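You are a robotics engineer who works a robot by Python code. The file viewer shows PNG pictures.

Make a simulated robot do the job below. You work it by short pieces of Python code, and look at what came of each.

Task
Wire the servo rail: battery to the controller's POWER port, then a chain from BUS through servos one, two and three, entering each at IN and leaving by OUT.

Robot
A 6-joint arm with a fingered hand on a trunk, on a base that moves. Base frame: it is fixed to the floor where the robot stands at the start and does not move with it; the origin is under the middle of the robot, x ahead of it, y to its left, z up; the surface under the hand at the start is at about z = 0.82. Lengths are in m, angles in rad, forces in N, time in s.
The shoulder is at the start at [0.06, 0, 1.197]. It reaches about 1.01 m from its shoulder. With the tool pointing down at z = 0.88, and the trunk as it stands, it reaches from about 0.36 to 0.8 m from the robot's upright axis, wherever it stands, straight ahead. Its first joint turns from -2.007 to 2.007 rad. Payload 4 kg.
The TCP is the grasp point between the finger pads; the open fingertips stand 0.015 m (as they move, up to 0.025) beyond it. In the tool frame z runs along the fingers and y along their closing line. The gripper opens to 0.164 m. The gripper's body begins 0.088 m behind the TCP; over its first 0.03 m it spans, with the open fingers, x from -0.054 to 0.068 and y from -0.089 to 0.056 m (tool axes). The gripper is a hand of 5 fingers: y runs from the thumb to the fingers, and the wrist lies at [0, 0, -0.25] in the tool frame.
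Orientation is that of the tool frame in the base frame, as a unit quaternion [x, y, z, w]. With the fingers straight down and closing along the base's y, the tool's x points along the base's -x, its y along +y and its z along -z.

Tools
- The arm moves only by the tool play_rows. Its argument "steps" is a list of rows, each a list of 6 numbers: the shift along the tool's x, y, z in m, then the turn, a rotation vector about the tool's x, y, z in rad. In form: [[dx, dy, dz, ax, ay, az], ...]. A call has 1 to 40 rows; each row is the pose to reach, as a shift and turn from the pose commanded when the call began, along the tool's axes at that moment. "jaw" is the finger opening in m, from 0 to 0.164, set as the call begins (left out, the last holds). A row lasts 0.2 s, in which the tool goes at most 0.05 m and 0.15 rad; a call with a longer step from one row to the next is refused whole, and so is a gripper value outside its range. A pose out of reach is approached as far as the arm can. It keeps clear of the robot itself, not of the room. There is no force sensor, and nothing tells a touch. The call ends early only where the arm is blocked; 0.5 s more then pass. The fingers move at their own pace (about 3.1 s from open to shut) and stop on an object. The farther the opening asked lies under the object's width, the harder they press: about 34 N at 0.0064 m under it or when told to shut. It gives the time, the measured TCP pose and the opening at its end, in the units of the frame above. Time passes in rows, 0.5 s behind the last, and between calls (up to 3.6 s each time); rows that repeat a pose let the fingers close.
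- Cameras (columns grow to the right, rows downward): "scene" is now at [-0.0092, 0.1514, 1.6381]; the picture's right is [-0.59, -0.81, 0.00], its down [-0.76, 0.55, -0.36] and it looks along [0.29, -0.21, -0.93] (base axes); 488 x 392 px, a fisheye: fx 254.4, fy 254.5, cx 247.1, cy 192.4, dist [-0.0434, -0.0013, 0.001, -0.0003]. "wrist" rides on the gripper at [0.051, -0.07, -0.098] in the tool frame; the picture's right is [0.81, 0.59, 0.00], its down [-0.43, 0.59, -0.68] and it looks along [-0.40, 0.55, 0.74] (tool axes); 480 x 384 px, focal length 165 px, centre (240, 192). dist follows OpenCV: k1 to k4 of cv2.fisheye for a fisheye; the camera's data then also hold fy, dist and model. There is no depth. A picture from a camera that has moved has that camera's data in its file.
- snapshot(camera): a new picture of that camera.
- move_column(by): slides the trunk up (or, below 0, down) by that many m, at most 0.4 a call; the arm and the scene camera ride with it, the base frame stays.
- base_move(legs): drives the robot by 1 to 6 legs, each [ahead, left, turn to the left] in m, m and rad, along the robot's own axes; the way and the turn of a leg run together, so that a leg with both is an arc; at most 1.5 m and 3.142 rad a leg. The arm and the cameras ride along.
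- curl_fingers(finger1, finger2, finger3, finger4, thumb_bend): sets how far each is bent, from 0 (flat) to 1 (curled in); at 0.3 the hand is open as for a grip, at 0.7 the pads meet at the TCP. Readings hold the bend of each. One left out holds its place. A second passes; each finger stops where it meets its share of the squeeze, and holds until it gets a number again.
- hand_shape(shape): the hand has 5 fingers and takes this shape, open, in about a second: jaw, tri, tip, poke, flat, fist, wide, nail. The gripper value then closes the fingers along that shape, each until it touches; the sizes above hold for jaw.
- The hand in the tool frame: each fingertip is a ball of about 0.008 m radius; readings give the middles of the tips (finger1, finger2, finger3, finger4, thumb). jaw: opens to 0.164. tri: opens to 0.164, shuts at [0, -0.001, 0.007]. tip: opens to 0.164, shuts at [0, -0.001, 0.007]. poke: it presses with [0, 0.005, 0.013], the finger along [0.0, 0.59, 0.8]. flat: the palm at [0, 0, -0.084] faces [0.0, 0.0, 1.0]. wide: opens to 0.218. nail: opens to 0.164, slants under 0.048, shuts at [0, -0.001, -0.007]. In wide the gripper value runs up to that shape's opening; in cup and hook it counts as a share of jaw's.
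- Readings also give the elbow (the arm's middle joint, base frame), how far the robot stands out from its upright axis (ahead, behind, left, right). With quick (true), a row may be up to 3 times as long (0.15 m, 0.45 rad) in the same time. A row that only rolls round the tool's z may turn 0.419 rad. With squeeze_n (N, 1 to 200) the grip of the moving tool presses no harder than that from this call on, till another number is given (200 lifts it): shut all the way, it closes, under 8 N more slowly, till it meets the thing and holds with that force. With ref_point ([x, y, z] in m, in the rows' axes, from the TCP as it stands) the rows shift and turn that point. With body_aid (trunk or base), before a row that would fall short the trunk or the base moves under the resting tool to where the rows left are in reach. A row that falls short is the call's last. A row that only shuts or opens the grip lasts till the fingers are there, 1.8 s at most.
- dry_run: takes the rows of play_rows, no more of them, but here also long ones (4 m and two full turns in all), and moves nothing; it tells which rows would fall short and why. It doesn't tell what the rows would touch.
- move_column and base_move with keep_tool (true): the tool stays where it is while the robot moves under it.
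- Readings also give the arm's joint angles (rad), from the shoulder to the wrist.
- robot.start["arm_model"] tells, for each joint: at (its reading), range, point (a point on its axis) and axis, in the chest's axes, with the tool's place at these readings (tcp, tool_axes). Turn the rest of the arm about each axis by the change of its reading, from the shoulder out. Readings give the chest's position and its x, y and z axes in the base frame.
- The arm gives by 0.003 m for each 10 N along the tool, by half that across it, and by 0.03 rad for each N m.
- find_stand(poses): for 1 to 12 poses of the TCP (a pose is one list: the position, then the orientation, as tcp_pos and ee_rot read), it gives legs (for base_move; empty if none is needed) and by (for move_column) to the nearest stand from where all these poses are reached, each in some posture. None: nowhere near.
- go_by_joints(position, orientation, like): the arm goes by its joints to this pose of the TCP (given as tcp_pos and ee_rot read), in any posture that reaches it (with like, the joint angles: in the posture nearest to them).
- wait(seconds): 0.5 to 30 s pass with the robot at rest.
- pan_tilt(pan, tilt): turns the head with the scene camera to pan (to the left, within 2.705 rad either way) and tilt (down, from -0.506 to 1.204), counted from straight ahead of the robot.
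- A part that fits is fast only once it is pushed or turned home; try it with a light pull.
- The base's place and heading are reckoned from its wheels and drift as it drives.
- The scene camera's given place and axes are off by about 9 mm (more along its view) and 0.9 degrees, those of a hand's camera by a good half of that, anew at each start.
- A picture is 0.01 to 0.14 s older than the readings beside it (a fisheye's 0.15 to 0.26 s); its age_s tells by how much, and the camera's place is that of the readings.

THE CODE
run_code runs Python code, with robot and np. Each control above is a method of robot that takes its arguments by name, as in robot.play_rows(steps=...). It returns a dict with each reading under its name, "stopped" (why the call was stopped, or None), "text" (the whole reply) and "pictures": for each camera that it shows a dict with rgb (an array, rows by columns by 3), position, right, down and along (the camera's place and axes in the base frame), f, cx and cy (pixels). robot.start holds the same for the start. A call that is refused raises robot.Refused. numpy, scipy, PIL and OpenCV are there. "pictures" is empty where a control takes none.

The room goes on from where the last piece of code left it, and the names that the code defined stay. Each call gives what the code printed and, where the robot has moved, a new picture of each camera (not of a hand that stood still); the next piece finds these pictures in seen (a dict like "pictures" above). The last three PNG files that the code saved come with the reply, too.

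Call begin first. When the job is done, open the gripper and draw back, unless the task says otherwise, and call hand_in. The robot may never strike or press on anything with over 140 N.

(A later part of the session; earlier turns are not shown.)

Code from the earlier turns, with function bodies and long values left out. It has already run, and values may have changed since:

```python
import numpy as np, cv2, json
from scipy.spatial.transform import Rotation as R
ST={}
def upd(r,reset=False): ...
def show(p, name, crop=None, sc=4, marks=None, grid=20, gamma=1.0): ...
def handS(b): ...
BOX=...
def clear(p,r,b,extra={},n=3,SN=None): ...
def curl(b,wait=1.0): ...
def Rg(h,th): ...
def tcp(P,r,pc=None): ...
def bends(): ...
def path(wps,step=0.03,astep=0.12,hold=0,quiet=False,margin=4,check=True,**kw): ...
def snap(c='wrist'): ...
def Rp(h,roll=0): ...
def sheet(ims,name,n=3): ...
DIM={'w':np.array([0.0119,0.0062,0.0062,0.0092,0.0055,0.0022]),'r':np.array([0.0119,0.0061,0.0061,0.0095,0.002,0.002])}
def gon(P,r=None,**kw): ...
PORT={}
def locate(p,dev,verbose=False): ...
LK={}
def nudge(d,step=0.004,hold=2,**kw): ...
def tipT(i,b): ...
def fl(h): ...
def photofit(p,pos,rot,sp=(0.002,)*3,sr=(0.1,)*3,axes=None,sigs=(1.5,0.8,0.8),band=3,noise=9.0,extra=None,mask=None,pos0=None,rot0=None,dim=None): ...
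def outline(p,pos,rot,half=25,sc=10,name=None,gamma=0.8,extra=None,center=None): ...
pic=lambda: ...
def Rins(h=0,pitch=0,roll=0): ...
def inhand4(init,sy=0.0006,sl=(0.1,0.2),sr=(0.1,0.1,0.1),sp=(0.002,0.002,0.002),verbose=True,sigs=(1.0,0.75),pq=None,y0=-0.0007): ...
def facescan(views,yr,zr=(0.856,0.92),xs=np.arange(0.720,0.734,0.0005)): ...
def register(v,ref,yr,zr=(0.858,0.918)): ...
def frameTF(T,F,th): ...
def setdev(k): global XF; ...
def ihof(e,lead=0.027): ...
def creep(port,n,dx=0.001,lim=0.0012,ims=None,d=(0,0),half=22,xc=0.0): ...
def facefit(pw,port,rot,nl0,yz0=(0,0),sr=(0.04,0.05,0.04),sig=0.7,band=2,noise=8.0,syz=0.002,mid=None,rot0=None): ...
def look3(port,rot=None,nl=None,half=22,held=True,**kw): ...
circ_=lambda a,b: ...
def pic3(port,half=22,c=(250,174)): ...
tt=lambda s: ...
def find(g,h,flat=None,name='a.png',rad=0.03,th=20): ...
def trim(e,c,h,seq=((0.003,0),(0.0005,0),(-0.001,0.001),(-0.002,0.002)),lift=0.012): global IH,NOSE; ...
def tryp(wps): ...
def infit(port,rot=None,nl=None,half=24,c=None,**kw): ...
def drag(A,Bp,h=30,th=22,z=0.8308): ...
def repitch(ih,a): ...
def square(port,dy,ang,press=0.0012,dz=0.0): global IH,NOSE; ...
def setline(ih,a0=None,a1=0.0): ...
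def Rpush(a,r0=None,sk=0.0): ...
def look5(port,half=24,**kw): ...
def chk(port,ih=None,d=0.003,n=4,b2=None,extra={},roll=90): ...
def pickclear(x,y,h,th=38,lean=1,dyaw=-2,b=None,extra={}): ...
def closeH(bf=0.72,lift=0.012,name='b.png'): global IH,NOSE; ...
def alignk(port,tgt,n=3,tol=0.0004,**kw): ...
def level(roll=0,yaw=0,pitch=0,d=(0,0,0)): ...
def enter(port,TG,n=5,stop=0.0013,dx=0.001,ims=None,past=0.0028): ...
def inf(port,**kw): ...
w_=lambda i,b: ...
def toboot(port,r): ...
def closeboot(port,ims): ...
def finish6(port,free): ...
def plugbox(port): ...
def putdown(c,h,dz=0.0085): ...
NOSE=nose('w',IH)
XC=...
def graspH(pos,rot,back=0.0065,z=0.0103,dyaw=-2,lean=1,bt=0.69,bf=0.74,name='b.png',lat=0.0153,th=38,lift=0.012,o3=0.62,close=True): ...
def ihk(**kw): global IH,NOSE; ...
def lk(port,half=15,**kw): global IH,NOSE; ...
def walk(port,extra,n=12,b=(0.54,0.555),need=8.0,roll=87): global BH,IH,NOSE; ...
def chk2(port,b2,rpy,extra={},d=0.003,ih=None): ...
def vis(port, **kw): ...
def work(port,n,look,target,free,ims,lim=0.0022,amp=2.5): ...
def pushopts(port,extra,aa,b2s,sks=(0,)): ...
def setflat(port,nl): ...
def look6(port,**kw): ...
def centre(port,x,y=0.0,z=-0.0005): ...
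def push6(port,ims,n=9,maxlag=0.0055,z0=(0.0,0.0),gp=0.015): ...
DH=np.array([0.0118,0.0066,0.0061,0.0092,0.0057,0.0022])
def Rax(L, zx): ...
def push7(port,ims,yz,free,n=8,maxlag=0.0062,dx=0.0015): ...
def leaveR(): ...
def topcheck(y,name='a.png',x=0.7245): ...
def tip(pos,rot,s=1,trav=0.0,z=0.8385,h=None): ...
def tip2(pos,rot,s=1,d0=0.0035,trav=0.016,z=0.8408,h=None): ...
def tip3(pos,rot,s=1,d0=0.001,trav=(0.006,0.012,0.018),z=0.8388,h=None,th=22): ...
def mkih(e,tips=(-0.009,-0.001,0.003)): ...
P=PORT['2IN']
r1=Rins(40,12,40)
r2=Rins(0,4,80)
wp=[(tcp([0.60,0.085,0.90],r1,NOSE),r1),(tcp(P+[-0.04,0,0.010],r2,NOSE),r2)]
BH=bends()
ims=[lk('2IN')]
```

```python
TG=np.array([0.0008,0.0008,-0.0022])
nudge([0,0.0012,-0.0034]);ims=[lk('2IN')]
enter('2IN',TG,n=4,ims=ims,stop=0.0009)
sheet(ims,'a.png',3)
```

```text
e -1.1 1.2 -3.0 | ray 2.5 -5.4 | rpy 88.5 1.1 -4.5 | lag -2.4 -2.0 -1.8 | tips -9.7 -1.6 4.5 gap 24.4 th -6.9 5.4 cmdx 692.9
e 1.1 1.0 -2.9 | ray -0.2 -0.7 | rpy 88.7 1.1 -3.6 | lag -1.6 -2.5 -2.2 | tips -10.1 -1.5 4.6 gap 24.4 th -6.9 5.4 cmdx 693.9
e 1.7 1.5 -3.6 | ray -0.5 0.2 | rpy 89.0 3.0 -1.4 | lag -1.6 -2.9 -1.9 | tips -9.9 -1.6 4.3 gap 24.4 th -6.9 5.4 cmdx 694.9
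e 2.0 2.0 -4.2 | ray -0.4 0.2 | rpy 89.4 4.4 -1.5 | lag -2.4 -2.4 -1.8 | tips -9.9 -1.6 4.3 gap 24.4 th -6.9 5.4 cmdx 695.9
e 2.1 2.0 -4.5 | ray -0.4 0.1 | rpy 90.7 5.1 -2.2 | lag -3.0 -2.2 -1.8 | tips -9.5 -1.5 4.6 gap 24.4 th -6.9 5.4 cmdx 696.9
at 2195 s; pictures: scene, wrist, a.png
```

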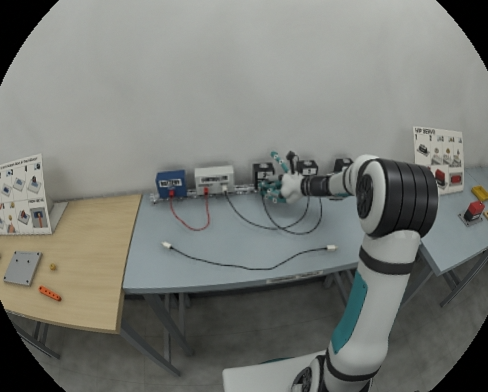

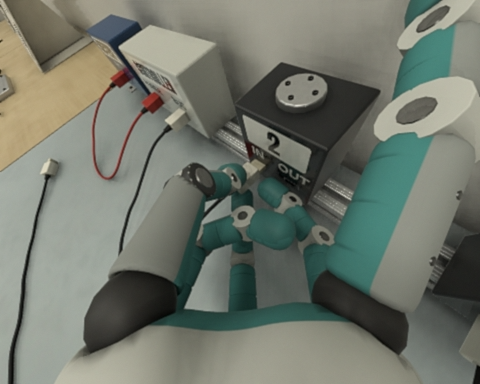

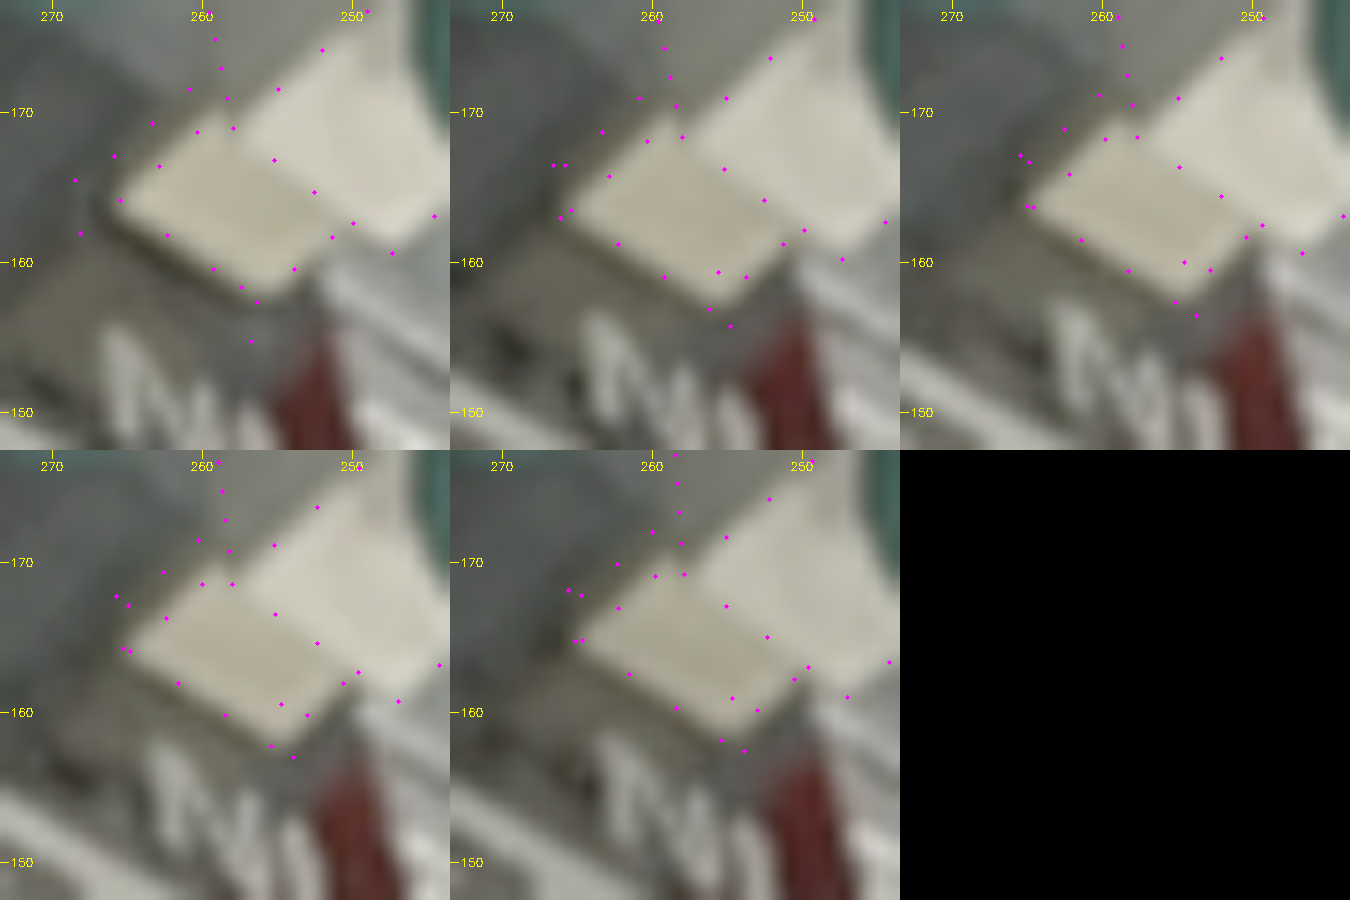

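```python
LK['rot']=Rp(-2,90);LK['nl']=0.008;LK['c']=(256,166)
ims=[vis('2IN')]
LK['ly']=0.5;work('2IN',3,vis,0.0062,-0.002,ims)
sheet(ims,'a.png',4);print(ST['r']['bend'],ST['r']['fingertips'][1])
```

```text
visible 8.89 yz -0.3 0.1 | rpy -0.0 4.0 -2.0 rms 8.5 | lag -3.0 -2.2 -1.8 | tool 694.0 14.5 878.9 | tips -9.2 -2.3 3.9 th -6.9 5.4 24.4
visible 7.91 yz 0.1 0.2 | rpy 0.4 4.3 -2.0 rms 9.6 | lag -2.5 -2.7 -0.4 | tool 695.4 14.3 880.3 | tips -9.2 -0.7 4.3 th -6.9 5.4 23.8
visible 7.25 yz 0.4 0.3 | rpy 0.8 3.1 -1.5 rms 9.6 | lag -2.8 -2.5 -1.2 | tool 696.1 14.7 879.4 | tips -9.1 -1.0 3.9 th -6.9 5.4 23.8
visible 7.05 yz 0.4 0.4 | rpy 1.2 3.1 -0.6 rms 9.6 | lag -3.3 -3.4 -1.4 | tool 696.7 14.0 879.3 | tips -8.8 -1.2 4.1 th -6.9 5.4 23.8
[0.0, 0.63, 0.63, 1.0, 0.69] [0.0127, 0.0184, 0.0066]
at 2200 s; pictures: scene, wrist, a.png
```

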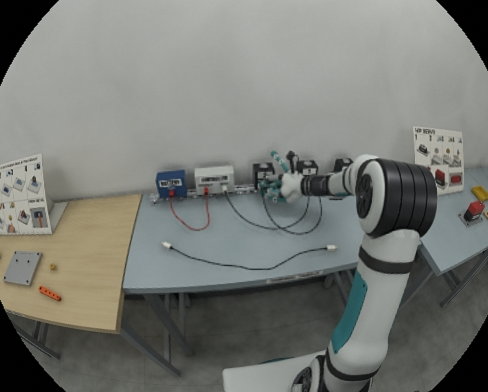

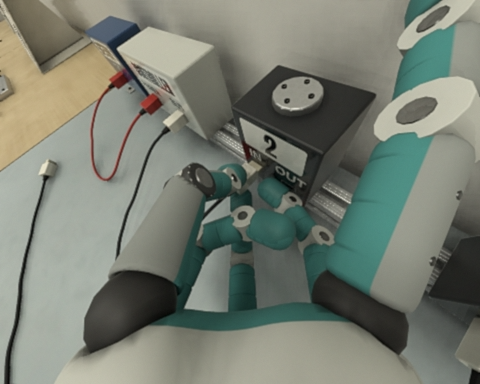

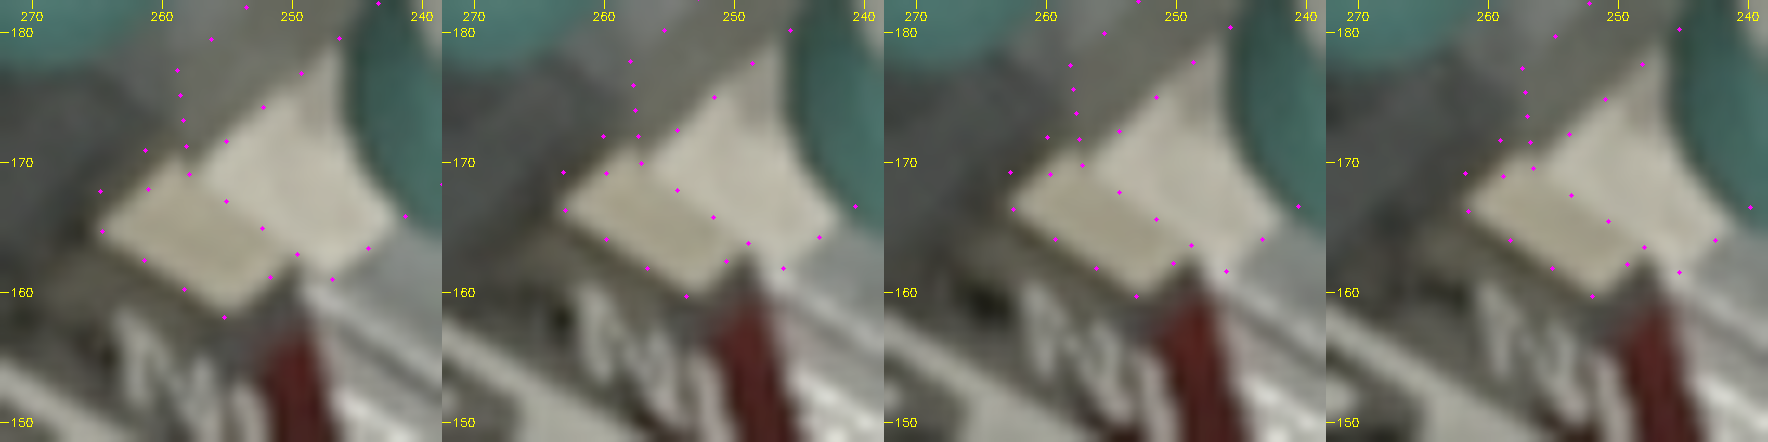

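```python
ims=[];work('2IN',1,vis,0.0062,-0.002,ims);print('mid',(LK['mid']-PORT['2IN'])*1000)
nudge([-0.0007,0,0])
curl([None,None,0.585,None,0.655],0)
setflat('2IN',0.0062);ims=[look6('2IN',c=(250,172))];sheet(ims,'a.png',1)
P=PORT['2IN']
for L in ([0,0.5,0.87],[0,0.62,0.78],[0,0.8,0.6]):
    for zx in (0.7,0.78):
        r=Rax(L,zx);print(L,zx,[(float(x[0]),x[1],x[2]) for x in clear(tcp(P+[-0.031,0,0],r),r,[0,0.65,0.68,1,0.70],extra=XC)],tryp([(tcp(P+[-0.042,0,0],r),r),(tcp(P+[-0.024,0,0],r),r)])[:22])
```

```text
Traceback (most recent call last):
  File "code375", line 1, in <module>
    ims=[];work('2IN',1,vis,0.0062,-0.002,ims);print('mid',(LK['mid']-PORT['2IN'])*1000)
           ~~~~^^^^^^^^^^^^^^^^^^^^^^^^^^^^^^^
  File "code348", line 5, in work
    wiggle([(0,0,amp,0,0.7),(0,0,-amp,0,-0.7),(0,0,amp*0.6,0,0),(0.4*dx*1000*LK.get('ly',0),0,0,0,0)],dx=dx);ims.append(look(port))
    ~~~~~~^^^^^^^^^^^^^^^^^^^^^^^^^^^^^^^^^^^^^^^^^^^^^^^^^^^^^^^^^^^^^^^^^^^^^^^^^^^^^^^^^^^^^^^^^^^^^^^^^^
  File "code168", line 13, in wiggle
    path(w,step=step,astep=astep,hold=2,quiet=True,margin=0,check=False)
    ~~~~^^^^^^^^^^^^^^^^^^^^^^^^^^^^^^^^^^^^^^^^^^^^^^^^^^^^^^^^^^^^^^^^
  File "code23", line 5, in path
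    if c[0]<margin: raise RuntimeError('clearance %s'%(c,))
                    ^^^^^^^^^^^^^^^^^^^^^^^^^^^^^^^^^^^^^^^
RuntimeError: clearance (np.float64(-0.4), 's2', 'f2.2')
at 2200 s; pictures: none, as the robot has not moved
```

```python
print('mid',(LK['mid']-PORT['2IN'])*1000)
nudge([-0.0008,0,0],margin=-3)
curl([None,None,0.585,None,0.655],0)
setflat('2IN',0.0068);ims=[look6('2IN',c=(250,172))];sheet(ims,'a.png',1)
P=PORT['2IN']
for L in ([0,0.5,0.87],[0,0.62,0.78],[0,0.8,0.6]):
    for zx in (0.7,0.78):
        r=Rax(L,zx);print(L,zx,[(float(x[0]),x[1],x[2]) for x in clear(tcp(P+[-0.031,0,0],r),r,[0,0.65,0.68,1,0.70],extra=XC)],tryp([(tcp(P+[-0.042,0,0],r),r),(tcp(P+[-0.024,0,0],r),r)])[:22])
```

```text
mid [-27.6692  -3.4194   0.6201]
visible 9.29 yz [0.06 0.01] rpy [-0.4 -6.   6.7] rms 8.0 | tool vs cmd [-2.5 -2.9 -1.3] tips [-36.1  -7.1 -23.1] [-25.9   3.3  21.8]
    PC in plug [-6.1  1.2  8.8] 47.2
[0, 0.5, 0.87] 0.7 [(7.4, 's2', 'f2.2'), (15.1, 'table', 'f3.0'), (28.3, 'C2', 'palm')] every row is in reach
[0, 0.5, 0.87] 0.78 [(9.3, 's2', 'f2.2'), (12.6, 'table', 'f3.0'), (30.7, 'rail', 'f2.2')] every row is in reach
[0, 0.62, 0.78] 0.7 [(7.4, 's2', 'f2.2'), (23.0, 'table', 'f3.0'), (30.8, 'rail', 'f2.2')] every row is in reach
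[0, 0.62, 0.78] 0.78 [(9.3, 's2', 'f2.2'), (19.9, 'table', 'f3.0'), (32.8, 'rail', 'f2.2')] every row is in reach
[0, 0.8, 0.6] 0.7 [(7.4, 's2', 'f2.2'), (34.0, 'table', 'f3.1'), (34.2, 'rail', 'f2.2')] every row is in reach
[0, 0.8, 0.6] 0.78 [(9.3, 's2', 'f2.2'), (32.2, 'table', 'f3.1'), (36.1, 'rail', 'f3.2')] every row is in reach
at 2202 s; pictures: scene, wrist, a.png
```

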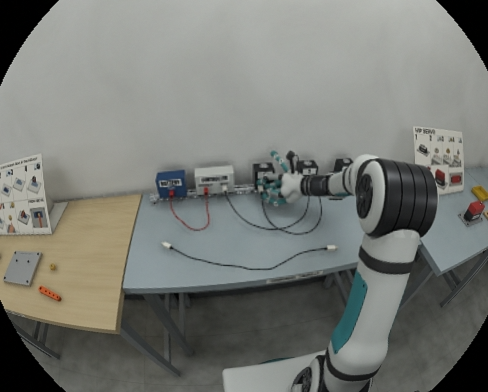

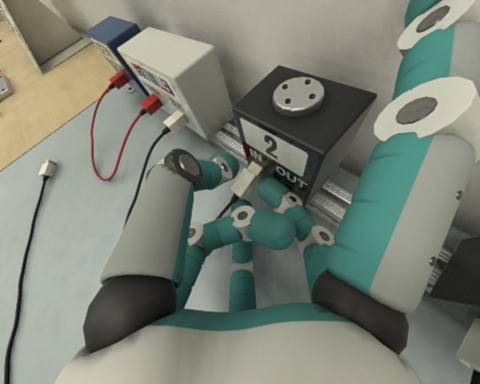

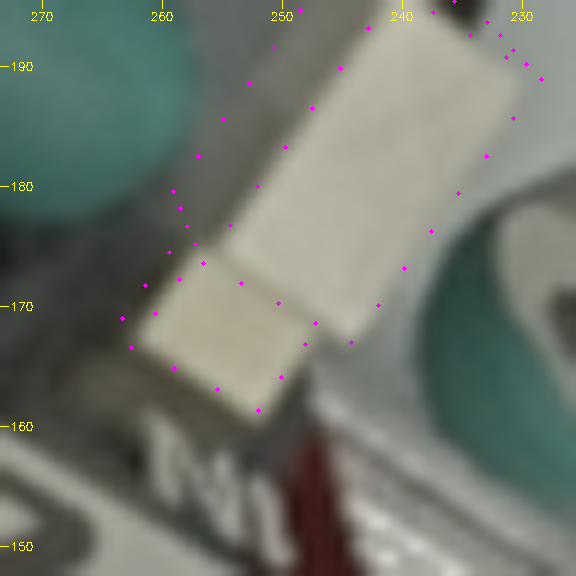

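```python
import inspect
im=look6('2IN')
p=snap()
from PIL import Image
Image.fromarray(p['rgb']).resize((1440,1152),Image.BICUBIC).save('b.png')
sheet([im],'a.png',1)
print(bends(),ST['b'])
```

```text
visible 9.50 yz [0.13 0.02] rpy [-0.3 -6.8  5.9] rms 7.6 | tool vs cmd [-2.6 -2.9 -1.2] tips [-36.1  -7.  -23.1] [-26.    3.3  21.8]
    PC in plug [-5.8  0.8  9.2] 47.2
[np.float64(0.0), np.float64(0.63), np.float64(0.585), np.float64(1.0), np.float64(0.655)] [0, 0.635, 0.585, 1.0, 0.655]
at 2202 s; pictures: b.png, a.png
```

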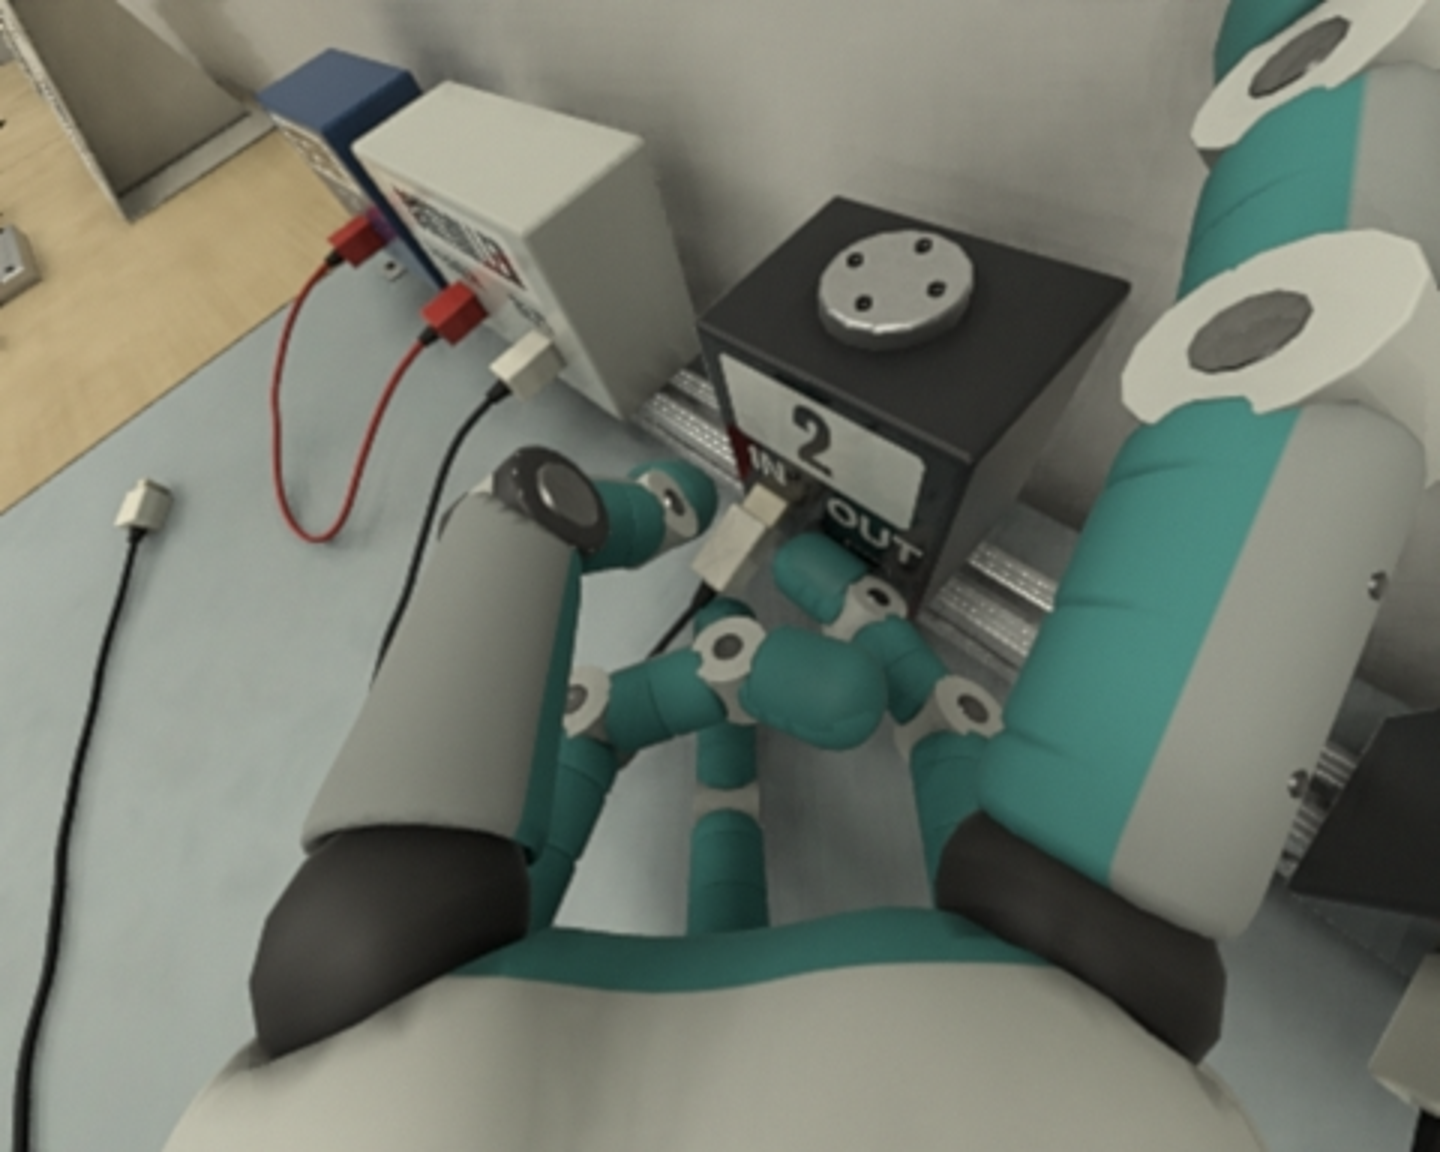

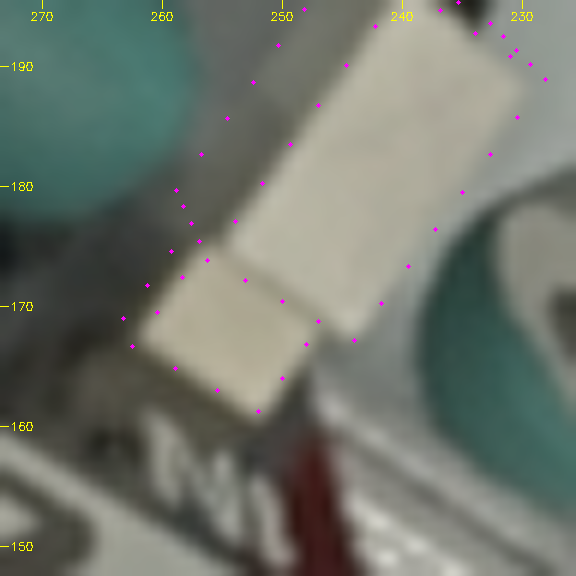

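```python
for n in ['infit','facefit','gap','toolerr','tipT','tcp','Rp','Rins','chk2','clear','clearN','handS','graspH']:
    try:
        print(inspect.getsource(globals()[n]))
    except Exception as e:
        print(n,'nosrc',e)
ims=[]
for k in range(3):
    ims.append(look6('2IN',half=28,c=(245,178),sr=(0.05,0.2,0.1)))
sheet(ims,'a.png',3)
```

```text
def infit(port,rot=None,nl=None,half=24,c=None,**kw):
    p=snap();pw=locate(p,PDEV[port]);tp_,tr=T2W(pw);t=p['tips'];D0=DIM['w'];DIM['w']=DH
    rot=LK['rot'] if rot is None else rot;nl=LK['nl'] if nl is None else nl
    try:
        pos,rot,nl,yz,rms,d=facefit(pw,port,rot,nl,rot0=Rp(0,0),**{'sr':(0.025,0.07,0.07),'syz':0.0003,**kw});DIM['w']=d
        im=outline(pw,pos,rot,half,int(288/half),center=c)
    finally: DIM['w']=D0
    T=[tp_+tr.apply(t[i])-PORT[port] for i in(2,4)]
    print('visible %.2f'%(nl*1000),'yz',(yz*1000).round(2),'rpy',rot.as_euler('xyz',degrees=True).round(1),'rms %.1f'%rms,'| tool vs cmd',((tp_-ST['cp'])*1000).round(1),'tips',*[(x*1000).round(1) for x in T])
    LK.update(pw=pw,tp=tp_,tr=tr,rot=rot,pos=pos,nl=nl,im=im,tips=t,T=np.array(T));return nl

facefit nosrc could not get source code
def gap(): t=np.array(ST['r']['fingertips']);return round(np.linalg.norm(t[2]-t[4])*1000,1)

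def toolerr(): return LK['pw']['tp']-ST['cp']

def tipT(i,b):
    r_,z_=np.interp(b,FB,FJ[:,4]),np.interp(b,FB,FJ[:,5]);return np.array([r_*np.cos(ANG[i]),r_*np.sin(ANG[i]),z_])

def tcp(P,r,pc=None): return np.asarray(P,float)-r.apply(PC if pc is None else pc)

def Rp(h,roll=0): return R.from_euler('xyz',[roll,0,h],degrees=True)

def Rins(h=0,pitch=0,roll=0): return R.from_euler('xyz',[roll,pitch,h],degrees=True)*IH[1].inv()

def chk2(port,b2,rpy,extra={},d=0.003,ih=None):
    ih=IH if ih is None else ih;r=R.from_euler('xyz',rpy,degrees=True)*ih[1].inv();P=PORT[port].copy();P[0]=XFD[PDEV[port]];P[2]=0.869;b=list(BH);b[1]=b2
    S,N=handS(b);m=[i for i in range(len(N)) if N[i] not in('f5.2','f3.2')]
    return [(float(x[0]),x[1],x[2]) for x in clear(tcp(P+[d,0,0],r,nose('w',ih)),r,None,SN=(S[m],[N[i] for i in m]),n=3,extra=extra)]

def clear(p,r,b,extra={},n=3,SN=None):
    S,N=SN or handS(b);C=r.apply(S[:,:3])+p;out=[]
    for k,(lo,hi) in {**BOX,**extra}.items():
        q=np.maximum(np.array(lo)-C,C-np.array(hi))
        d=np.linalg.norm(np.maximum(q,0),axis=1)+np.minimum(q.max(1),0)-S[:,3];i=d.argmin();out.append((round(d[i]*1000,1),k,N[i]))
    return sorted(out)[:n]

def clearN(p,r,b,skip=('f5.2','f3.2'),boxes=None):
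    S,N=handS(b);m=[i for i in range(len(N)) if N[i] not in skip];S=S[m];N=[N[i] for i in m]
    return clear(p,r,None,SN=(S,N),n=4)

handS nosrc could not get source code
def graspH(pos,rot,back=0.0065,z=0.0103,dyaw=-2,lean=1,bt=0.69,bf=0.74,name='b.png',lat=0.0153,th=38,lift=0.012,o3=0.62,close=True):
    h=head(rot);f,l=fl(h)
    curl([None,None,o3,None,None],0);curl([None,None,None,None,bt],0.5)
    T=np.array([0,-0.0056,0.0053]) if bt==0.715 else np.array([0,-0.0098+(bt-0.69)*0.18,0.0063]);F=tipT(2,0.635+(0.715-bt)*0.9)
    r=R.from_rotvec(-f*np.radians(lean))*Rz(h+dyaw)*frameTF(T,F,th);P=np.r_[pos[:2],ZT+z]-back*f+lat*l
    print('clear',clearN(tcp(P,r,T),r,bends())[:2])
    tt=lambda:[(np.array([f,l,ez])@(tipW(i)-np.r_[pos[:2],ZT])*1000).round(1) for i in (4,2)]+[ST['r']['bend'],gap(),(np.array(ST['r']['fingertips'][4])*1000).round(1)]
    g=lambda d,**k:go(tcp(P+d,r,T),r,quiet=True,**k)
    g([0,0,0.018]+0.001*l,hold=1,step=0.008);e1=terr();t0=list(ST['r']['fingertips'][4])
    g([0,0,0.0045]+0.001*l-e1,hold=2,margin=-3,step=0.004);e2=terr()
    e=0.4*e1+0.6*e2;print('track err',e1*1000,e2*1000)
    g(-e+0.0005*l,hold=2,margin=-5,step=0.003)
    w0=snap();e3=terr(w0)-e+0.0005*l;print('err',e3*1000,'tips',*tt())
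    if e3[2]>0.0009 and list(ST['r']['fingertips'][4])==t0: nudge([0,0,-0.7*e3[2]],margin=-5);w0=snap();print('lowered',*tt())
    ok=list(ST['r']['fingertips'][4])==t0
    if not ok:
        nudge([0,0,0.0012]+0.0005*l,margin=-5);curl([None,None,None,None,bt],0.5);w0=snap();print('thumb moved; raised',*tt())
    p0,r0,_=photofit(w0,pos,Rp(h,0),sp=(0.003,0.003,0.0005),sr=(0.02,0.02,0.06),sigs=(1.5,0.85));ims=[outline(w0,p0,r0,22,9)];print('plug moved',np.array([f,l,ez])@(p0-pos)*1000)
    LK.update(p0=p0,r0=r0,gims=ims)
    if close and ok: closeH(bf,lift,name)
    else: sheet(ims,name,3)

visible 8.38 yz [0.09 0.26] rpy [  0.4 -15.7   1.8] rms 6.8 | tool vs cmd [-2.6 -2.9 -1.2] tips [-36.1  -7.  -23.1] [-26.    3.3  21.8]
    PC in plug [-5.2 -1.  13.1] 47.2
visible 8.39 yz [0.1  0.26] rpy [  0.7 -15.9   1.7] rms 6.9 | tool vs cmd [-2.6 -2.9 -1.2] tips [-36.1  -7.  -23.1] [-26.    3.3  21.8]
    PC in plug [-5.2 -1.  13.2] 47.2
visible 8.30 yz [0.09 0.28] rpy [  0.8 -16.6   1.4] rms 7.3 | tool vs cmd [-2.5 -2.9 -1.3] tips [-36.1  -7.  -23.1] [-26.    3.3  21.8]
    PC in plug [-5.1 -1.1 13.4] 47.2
at 2202 s; pictures: a.png
```

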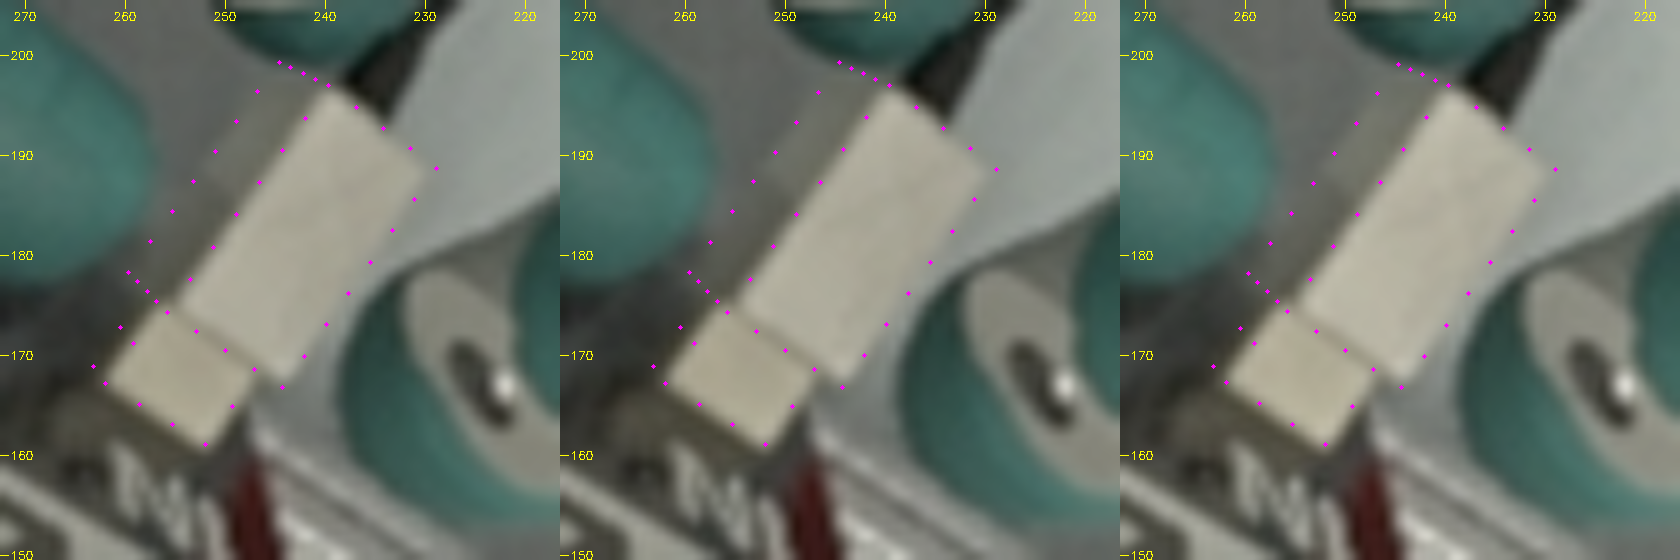

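```python
P=PORT['2IN'];tp_,tr=LK['tp'],LK['tr']
print('tool axes',tr.as_matrix().T.round(2))
for b in (0.585,0.6,0.615,0.63,0.645,0.66):
    print('f3',b,((tp_+tr.apply(tipT(2,b))-P)*1000).round(1))
for b in (0.655,0.67,0.685,0.7,0.715):
    print('th',b,((tp_+tr.apply(tipT(4,b))-P)*1000).round(1))
print('f2',((tp_+tr.apply(LK['tips'][1])-P)*1000).round(1),LK['tips']*1000)
print('plug centre',((LK['pos']-P)*1000).round(1))
def plugclear(p,r,b,pos,rot,n=4):
    S,N=handS(b);C=rot.inv().apply(r.apply(S[:,:3])+p-pos);out={}
    for k,(lo,hi) in {'body':(-DH[:3],DH[:3]),'nose':([DH[0],-DH[4],-DH[5]],[DH[0]+DH[3],DH[4],DH[5]]),'boot':([-DH[0]-0.012,-0.0025,-0.0025],[-DH[0],0.0025,0.0025])}.items():
        q=np.maximum(np.array(lo)-C,C-np.array(hi));d=np.linalg.norm(np.maximum(q,0),axis=1)+np.minimum(q.max(1),0)-S[:,3]
        for i in range(len(d)): out[(k,N[i])]=min(out.get((k,N[i]),1e9),round(float(d[i]*1000),1))
    return sorted([(v,)+k for k,v in out.items()])[:n]
print(plugclear(tp_,tr,bends(),LK['pos'],LK['rot'],6))
print(clear(tp_,tr,bends(),n=4), BOX)
print(BH)
```

```text
tool axes [[ 0.79 -0.49  0.37]
 [ 0.08 -0.52 -0.85]
 [ 0.61  0.7  -0.37]]
f3 0.585 [-37.2  -9.2 -21.9]
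f3 0.6 [-36.   -8.8 -19. ]
f3 0.615 [-34.7  -8.3 -16.5]
f3 0.63 [-33.5  -7.8 -14. ]
f3 0.645 [-32.3  -7.3 -11.6]
f3 0.66 [-31.1  -6.9  -8.9]
th 0.655 [-25.7   4.5  21.5]
th 0.67 [-25.6   2.8  18.9]
th 0.685 [-25.4   1.1  16.3]
th 0.7 [-25.2  -0.5  13.8]
th 0.715 [-26.5  -3.6  12.5]
f2 [-13.1 -20.7  -4.5] [[111.5 -36.  -11. ]
 [ 12.7  18.4   6.6]
 [-19.   25.4   9.2]
 [ 20.4   5.3 -46.4]
 [  0.5 -17.5   6. ]]
plug centre [-19.3  -0.4  -5.5]
[(1.9, 'boot', 'f3.2'), (3.3, 'body', 'f3.2'), (5.9, 'body', 'f2.2'), (7.8, 'nose', 'f2.2'), (13.5, 'body', 'f5.2'), (17.5, 'boot', 'f2.2')]
[(np.float64(3.9), 's2', 'f2.2'), (np.float64(8.3), 'table', 'f3.0'), (np.float64(17.6), 'wall', 'f1.2'), (np.float64(22.4), 'rail', 'f2.1')] {'table': ([0.385, -1.5, 0.7], [0.9, 1.5, 0.82]), 'wall': ([0.801, -2, 0], [1.2, 2, 2]), 'rail': ([0.733, -0.42, 0.82], [0.78, 0.42, 0.842]), 'bat': ([0.727, 0.28, 0.84], [0.777, 0.379, 0.923]), 'ctl': ([0.727, 0.112, 0.84], [0.777, 0.247, 0.923]), 's2': ([0.7245, -0.025, 0.84], [0.777, 0.043, 0.928]), 's1': ([0.7245, -0.186, 0.84], [0.777, -0.118, 0.928]), 's3': ([0.7245, -0.346, 0.84], [0.777, -0.277, 0.928])}
[np.float64(0.0), np.float64(0.63), np.float64(0.655), np.float64(1.0), np.float64(0.71)]
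at 2202 s; pictures: none, as the robot has not moved
```

```python
p0=snap();ims=[show(p0,None,(205,150,275,220),7,grid=10,gamma=0.6)]
curl([None,None,0.591,None,None],0.5)
p1=snap();ims.append(show(p1,None,(205,150,275,220),7,grid=10,gamma=0.6))
d=np.abs(p1['rgb'].astype(int)-p0['rgb']).clip(0,63).astype(np.uint8)*4
ims.append(show({'rgb':d},None,(205,150,275,220),7,grid=10))
sheet(ims,'a.png',3)
look6('2IN',half=28,c=(245,178),sr=(0.05,0.2,0.1));print(ST['r']['bend'])
```

```text
visible 8.28 yz [0.19 0.17] rpy [  4.  -30.6  -5.1] rms 6.6 | tool vs cmd [-2.5 -2.9 -1.2] tips [-36.8 -10.5 -21.1] [-26.3   3.7  22. ]
    PC in plug [-0.8 -3.2 19.3] 46.6
[0.0, 0.63, 0.59, 1.0, 0.64]
at 2204 s; pictures: scene, wrist, a.png
```

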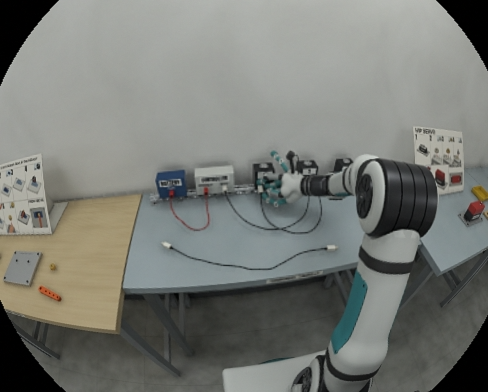

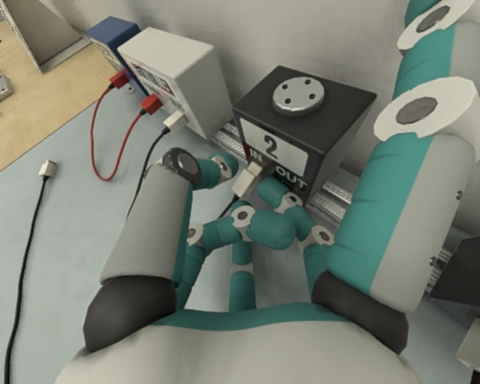

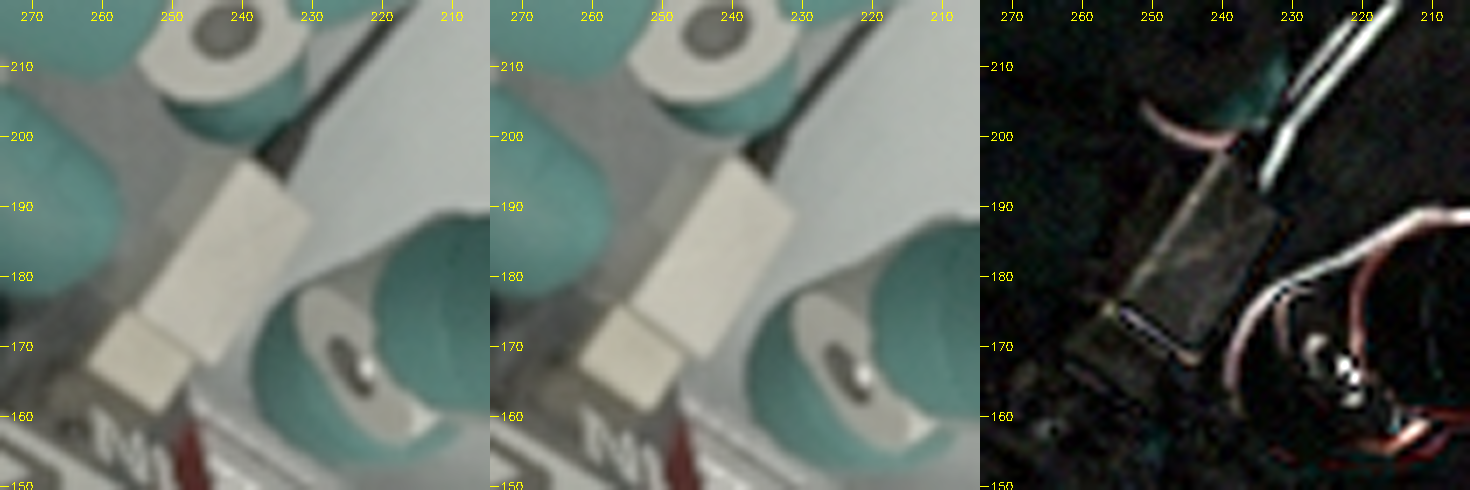

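```python
kw=dict(half=28,c=(245,178),sr=(0.05,0.3,0.15))
ims=[look6('2IN',**kw)];V=[LK['pw']]
nudge([-0.001,-0.004,0.0],step=0.002)
ims.append(look6('2IN',**kw));V.append(LK['pw'])
sheet(ims,'a.png',2)
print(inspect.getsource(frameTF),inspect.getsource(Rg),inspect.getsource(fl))
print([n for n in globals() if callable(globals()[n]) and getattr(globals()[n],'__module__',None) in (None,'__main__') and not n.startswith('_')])
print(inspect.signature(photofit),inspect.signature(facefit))
```

```text
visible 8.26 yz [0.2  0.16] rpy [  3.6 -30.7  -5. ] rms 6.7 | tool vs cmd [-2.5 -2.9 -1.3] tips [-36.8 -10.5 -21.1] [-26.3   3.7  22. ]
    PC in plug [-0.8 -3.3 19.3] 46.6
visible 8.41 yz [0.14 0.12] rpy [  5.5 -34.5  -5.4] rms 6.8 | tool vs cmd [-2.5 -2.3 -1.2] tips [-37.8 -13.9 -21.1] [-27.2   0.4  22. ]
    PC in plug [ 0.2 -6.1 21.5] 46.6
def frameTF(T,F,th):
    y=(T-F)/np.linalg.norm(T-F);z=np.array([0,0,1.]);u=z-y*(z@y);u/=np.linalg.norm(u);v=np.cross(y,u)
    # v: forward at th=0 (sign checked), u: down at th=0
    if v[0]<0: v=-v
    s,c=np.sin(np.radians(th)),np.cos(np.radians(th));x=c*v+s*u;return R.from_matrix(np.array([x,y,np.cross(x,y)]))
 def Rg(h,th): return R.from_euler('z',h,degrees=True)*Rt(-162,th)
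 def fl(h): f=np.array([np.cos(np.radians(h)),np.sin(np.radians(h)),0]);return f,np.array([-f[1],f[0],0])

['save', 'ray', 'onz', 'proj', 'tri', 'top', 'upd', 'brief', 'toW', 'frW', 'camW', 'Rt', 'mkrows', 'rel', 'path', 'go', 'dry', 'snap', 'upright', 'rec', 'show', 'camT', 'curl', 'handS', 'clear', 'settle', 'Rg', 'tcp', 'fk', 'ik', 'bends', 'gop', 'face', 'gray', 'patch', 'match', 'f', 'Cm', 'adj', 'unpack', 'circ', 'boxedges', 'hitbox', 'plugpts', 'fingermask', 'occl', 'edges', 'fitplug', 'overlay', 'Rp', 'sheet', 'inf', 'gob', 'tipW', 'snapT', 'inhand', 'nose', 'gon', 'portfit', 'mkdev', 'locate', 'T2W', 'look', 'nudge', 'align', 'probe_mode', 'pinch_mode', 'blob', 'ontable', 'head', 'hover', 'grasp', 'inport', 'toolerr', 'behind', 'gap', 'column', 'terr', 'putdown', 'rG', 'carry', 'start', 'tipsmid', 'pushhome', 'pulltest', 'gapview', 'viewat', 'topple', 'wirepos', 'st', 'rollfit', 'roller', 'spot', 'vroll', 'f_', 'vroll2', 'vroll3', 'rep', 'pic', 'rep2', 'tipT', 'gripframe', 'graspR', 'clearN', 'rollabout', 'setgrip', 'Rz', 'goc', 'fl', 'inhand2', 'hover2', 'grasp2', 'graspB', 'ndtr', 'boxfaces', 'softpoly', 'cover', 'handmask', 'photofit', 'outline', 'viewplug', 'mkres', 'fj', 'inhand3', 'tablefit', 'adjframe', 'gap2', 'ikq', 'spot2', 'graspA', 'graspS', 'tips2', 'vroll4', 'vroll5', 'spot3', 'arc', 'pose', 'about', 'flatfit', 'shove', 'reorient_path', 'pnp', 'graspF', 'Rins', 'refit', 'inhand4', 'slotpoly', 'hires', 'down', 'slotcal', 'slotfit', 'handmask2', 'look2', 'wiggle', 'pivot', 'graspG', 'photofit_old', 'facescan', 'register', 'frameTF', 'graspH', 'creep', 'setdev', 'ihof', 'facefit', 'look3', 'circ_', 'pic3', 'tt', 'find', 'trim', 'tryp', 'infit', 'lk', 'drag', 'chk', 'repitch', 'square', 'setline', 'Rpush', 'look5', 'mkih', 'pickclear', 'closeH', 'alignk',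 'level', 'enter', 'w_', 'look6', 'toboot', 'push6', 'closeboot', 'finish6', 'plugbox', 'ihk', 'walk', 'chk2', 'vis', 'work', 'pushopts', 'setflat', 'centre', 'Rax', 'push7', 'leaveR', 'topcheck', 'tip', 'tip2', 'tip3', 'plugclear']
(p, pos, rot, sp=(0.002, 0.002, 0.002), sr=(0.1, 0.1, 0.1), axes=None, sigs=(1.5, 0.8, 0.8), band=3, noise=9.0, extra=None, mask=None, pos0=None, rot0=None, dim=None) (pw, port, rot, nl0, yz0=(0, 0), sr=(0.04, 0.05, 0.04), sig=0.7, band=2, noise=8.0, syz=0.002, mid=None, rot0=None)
at 2205 s; pictures: scene, wrist, a.png
```

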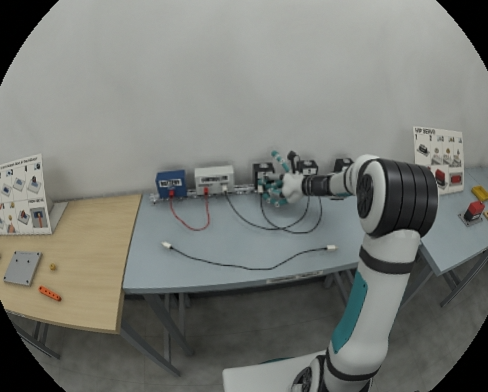

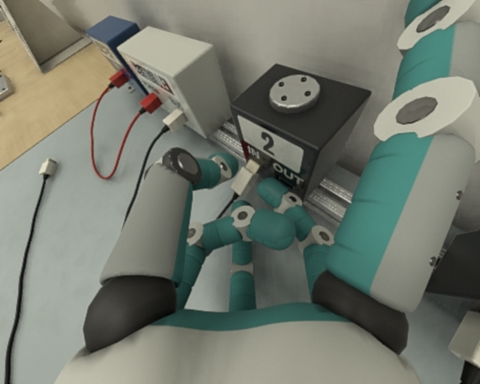

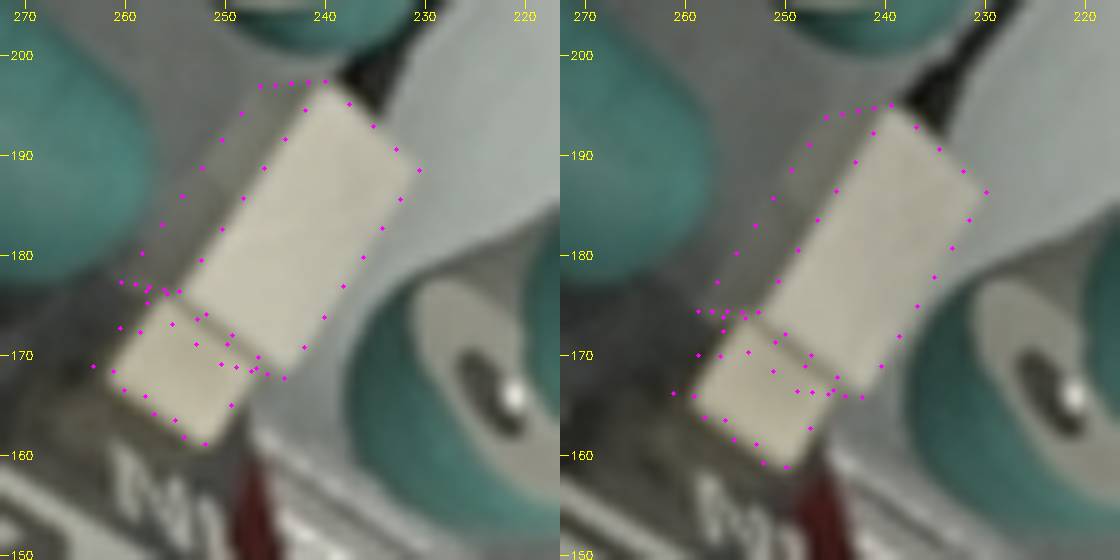

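```python
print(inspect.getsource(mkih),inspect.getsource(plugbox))
pos,rot=LK['pos'],LK['rot'];print(pos-P,rot.as_euler('xyz',degrees=True))
T=tipT(4,0.70);F=tipT(2,0.655);print(T,F,np.linalg.norm(T-F))
def ihside(th,tips=(-0.005,0,0),yaw=0,roll=0):
    r=(R.from_euler('xyz',[roll,0,yaw],degrees=True)*frameTF(T,F,th)).inv()  # plug in tool
    return ((T+F)/2-r.apply(tips),r)
def toolfor(ih,pos,rot):
    r=rot*ih[1].inv();return pos-r.apply(ih[0]),r
ex={**plugbox('1IN'),**plugbox('BUS')}
for th in (25,32,39,45):
  for b2 in (0.1,0.3,0.5,0.6):
    ih=ihside(th);p,r=toolfor(ih,pos,rot);b=[0,b2,0.6,1,0.66]
    c1=clear(p,r,b,extra=ex,n=2)
    p2,r2=toolfor(ih,P-[0.0118+0.004,0,0],Rp(0,0));c2=clear(p2,r2,[0,b2,0.655,1,0.70],extra=ex,n=2)
    print(th,b2,[(float(c[0]),)+c[1:] for c in c1],[(float(c[0]),)+c[1:] for c in c2])
```

```text
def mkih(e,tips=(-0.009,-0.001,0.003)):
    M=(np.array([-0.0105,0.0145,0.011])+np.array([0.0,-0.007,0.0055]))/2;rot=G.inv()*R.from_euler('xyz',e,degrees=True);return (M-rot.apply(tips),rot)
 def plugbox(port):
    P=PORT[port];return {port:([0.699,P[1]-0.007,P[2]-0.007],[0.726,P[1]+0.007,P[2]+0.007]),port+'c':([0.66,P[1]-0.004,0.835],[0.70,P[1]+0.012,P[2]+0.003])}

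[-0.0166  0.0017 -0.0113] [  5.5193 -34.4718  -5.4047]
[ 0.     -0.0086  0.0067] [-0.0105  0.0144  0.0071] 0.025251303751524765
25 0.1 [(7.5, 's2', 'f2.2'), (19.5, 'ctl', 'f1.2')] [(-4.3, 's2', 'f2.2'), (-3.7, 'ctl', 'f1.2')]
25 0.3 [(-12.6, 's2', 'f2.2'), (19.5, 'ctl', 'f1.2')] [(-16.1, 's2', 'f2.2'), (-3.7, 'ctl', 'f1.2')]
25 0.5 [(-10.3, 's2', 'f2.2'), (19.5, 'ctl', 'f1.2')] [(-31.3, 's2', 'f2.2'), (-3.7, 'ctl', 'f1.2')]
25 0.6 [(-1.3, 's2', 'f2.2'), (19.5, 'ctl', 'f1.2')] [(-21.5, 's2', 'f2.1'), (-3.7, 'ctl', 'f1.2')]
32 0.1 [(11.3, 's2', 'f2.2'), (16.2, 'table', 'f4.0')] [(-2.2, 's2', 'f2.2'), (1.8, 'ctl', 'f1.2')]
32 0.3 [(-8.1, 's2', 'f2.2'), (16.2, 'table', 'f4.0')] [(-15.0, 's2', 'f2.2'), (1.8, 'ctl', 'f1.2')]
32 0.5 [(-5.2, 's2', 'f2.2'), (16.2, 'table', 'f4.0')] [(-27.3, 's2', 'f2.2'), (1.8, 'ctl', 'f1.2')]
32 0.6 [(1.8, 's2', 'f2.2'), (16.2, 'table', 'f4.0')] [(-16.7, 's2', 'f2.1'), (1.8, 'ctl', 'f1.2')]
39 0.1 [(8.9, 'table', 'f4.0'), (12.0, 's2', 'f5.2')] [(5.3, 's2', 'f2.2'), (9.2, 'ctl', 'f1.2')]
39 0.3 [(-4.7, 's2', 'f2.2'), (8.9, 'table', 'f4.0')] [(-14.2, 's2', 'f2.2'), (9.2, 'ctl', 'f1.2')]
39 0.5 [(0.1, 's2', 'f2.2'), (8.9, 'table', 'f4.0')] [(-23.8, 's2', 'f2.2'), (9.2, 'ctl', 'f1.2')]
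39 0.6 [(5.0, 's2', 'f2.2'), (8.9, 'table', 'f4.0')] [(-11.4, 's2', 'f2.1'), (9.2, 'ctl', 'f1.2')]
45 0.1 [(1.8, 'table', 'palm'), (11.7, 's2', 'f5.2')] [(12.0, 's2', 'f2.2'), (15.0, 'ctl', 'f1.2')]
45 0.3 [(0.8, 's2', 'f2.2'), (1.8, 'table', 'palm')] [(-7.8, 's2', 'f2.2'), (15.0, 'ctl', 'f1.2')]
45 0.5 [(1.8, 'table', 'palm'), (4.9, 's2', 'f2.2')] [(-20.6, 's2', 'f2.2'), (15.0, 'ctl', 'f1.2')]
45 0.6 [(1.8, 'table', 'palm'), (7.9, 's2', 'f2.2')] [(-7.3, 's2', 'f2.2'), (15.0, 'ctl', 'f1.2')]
at 2205 s; pictures: none, as the robot has not moved
```

```python
ims=[]
nudge([-0.002,-0.005,0.002],step=0.003,hold=0)
nudge([-0.006,-0.004,0.012],step=0.005,hold=0)
nudge([-0.012,0.0,0.03],step=0.008,hold=2)
V.append(locate(snap(),'s2',True))
DIM['w']=DH
ims.append(outline(V[-1],pos,rot,22,13))
ih=ihside(37);pG,rG_=toolfor(ih,pos,rot)
print(pG,rG_.as_matrix().T.round(2))
print(tryp([(pG+[-0.03,0,0.05],rG_),(pG,rG_)]))
sheet(ims,'a.png',1)
```

```text
loc [0.92, 0.92, 0.96, 0.98, 0.99, 0.99, 0.99, 0.0, 0.63] shift [-1.2109 -0.8663 -1.5091] res 2.4
[0.6993 0.0309 0.8622] [[ 0.31  0.33  0.89]
 [ 0.08 -0.94  0.32]
 [ 0.95 -0.03 -0.32]]
would fall short: row 11, 12, 13, 14 (row 11: joint 4 at its end (1 is at the shoulder); short by 0.003 m and 0.105 rad; another posture of the arm reaches the
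at 2208 s; pictures: scene, wrist, a.png
```

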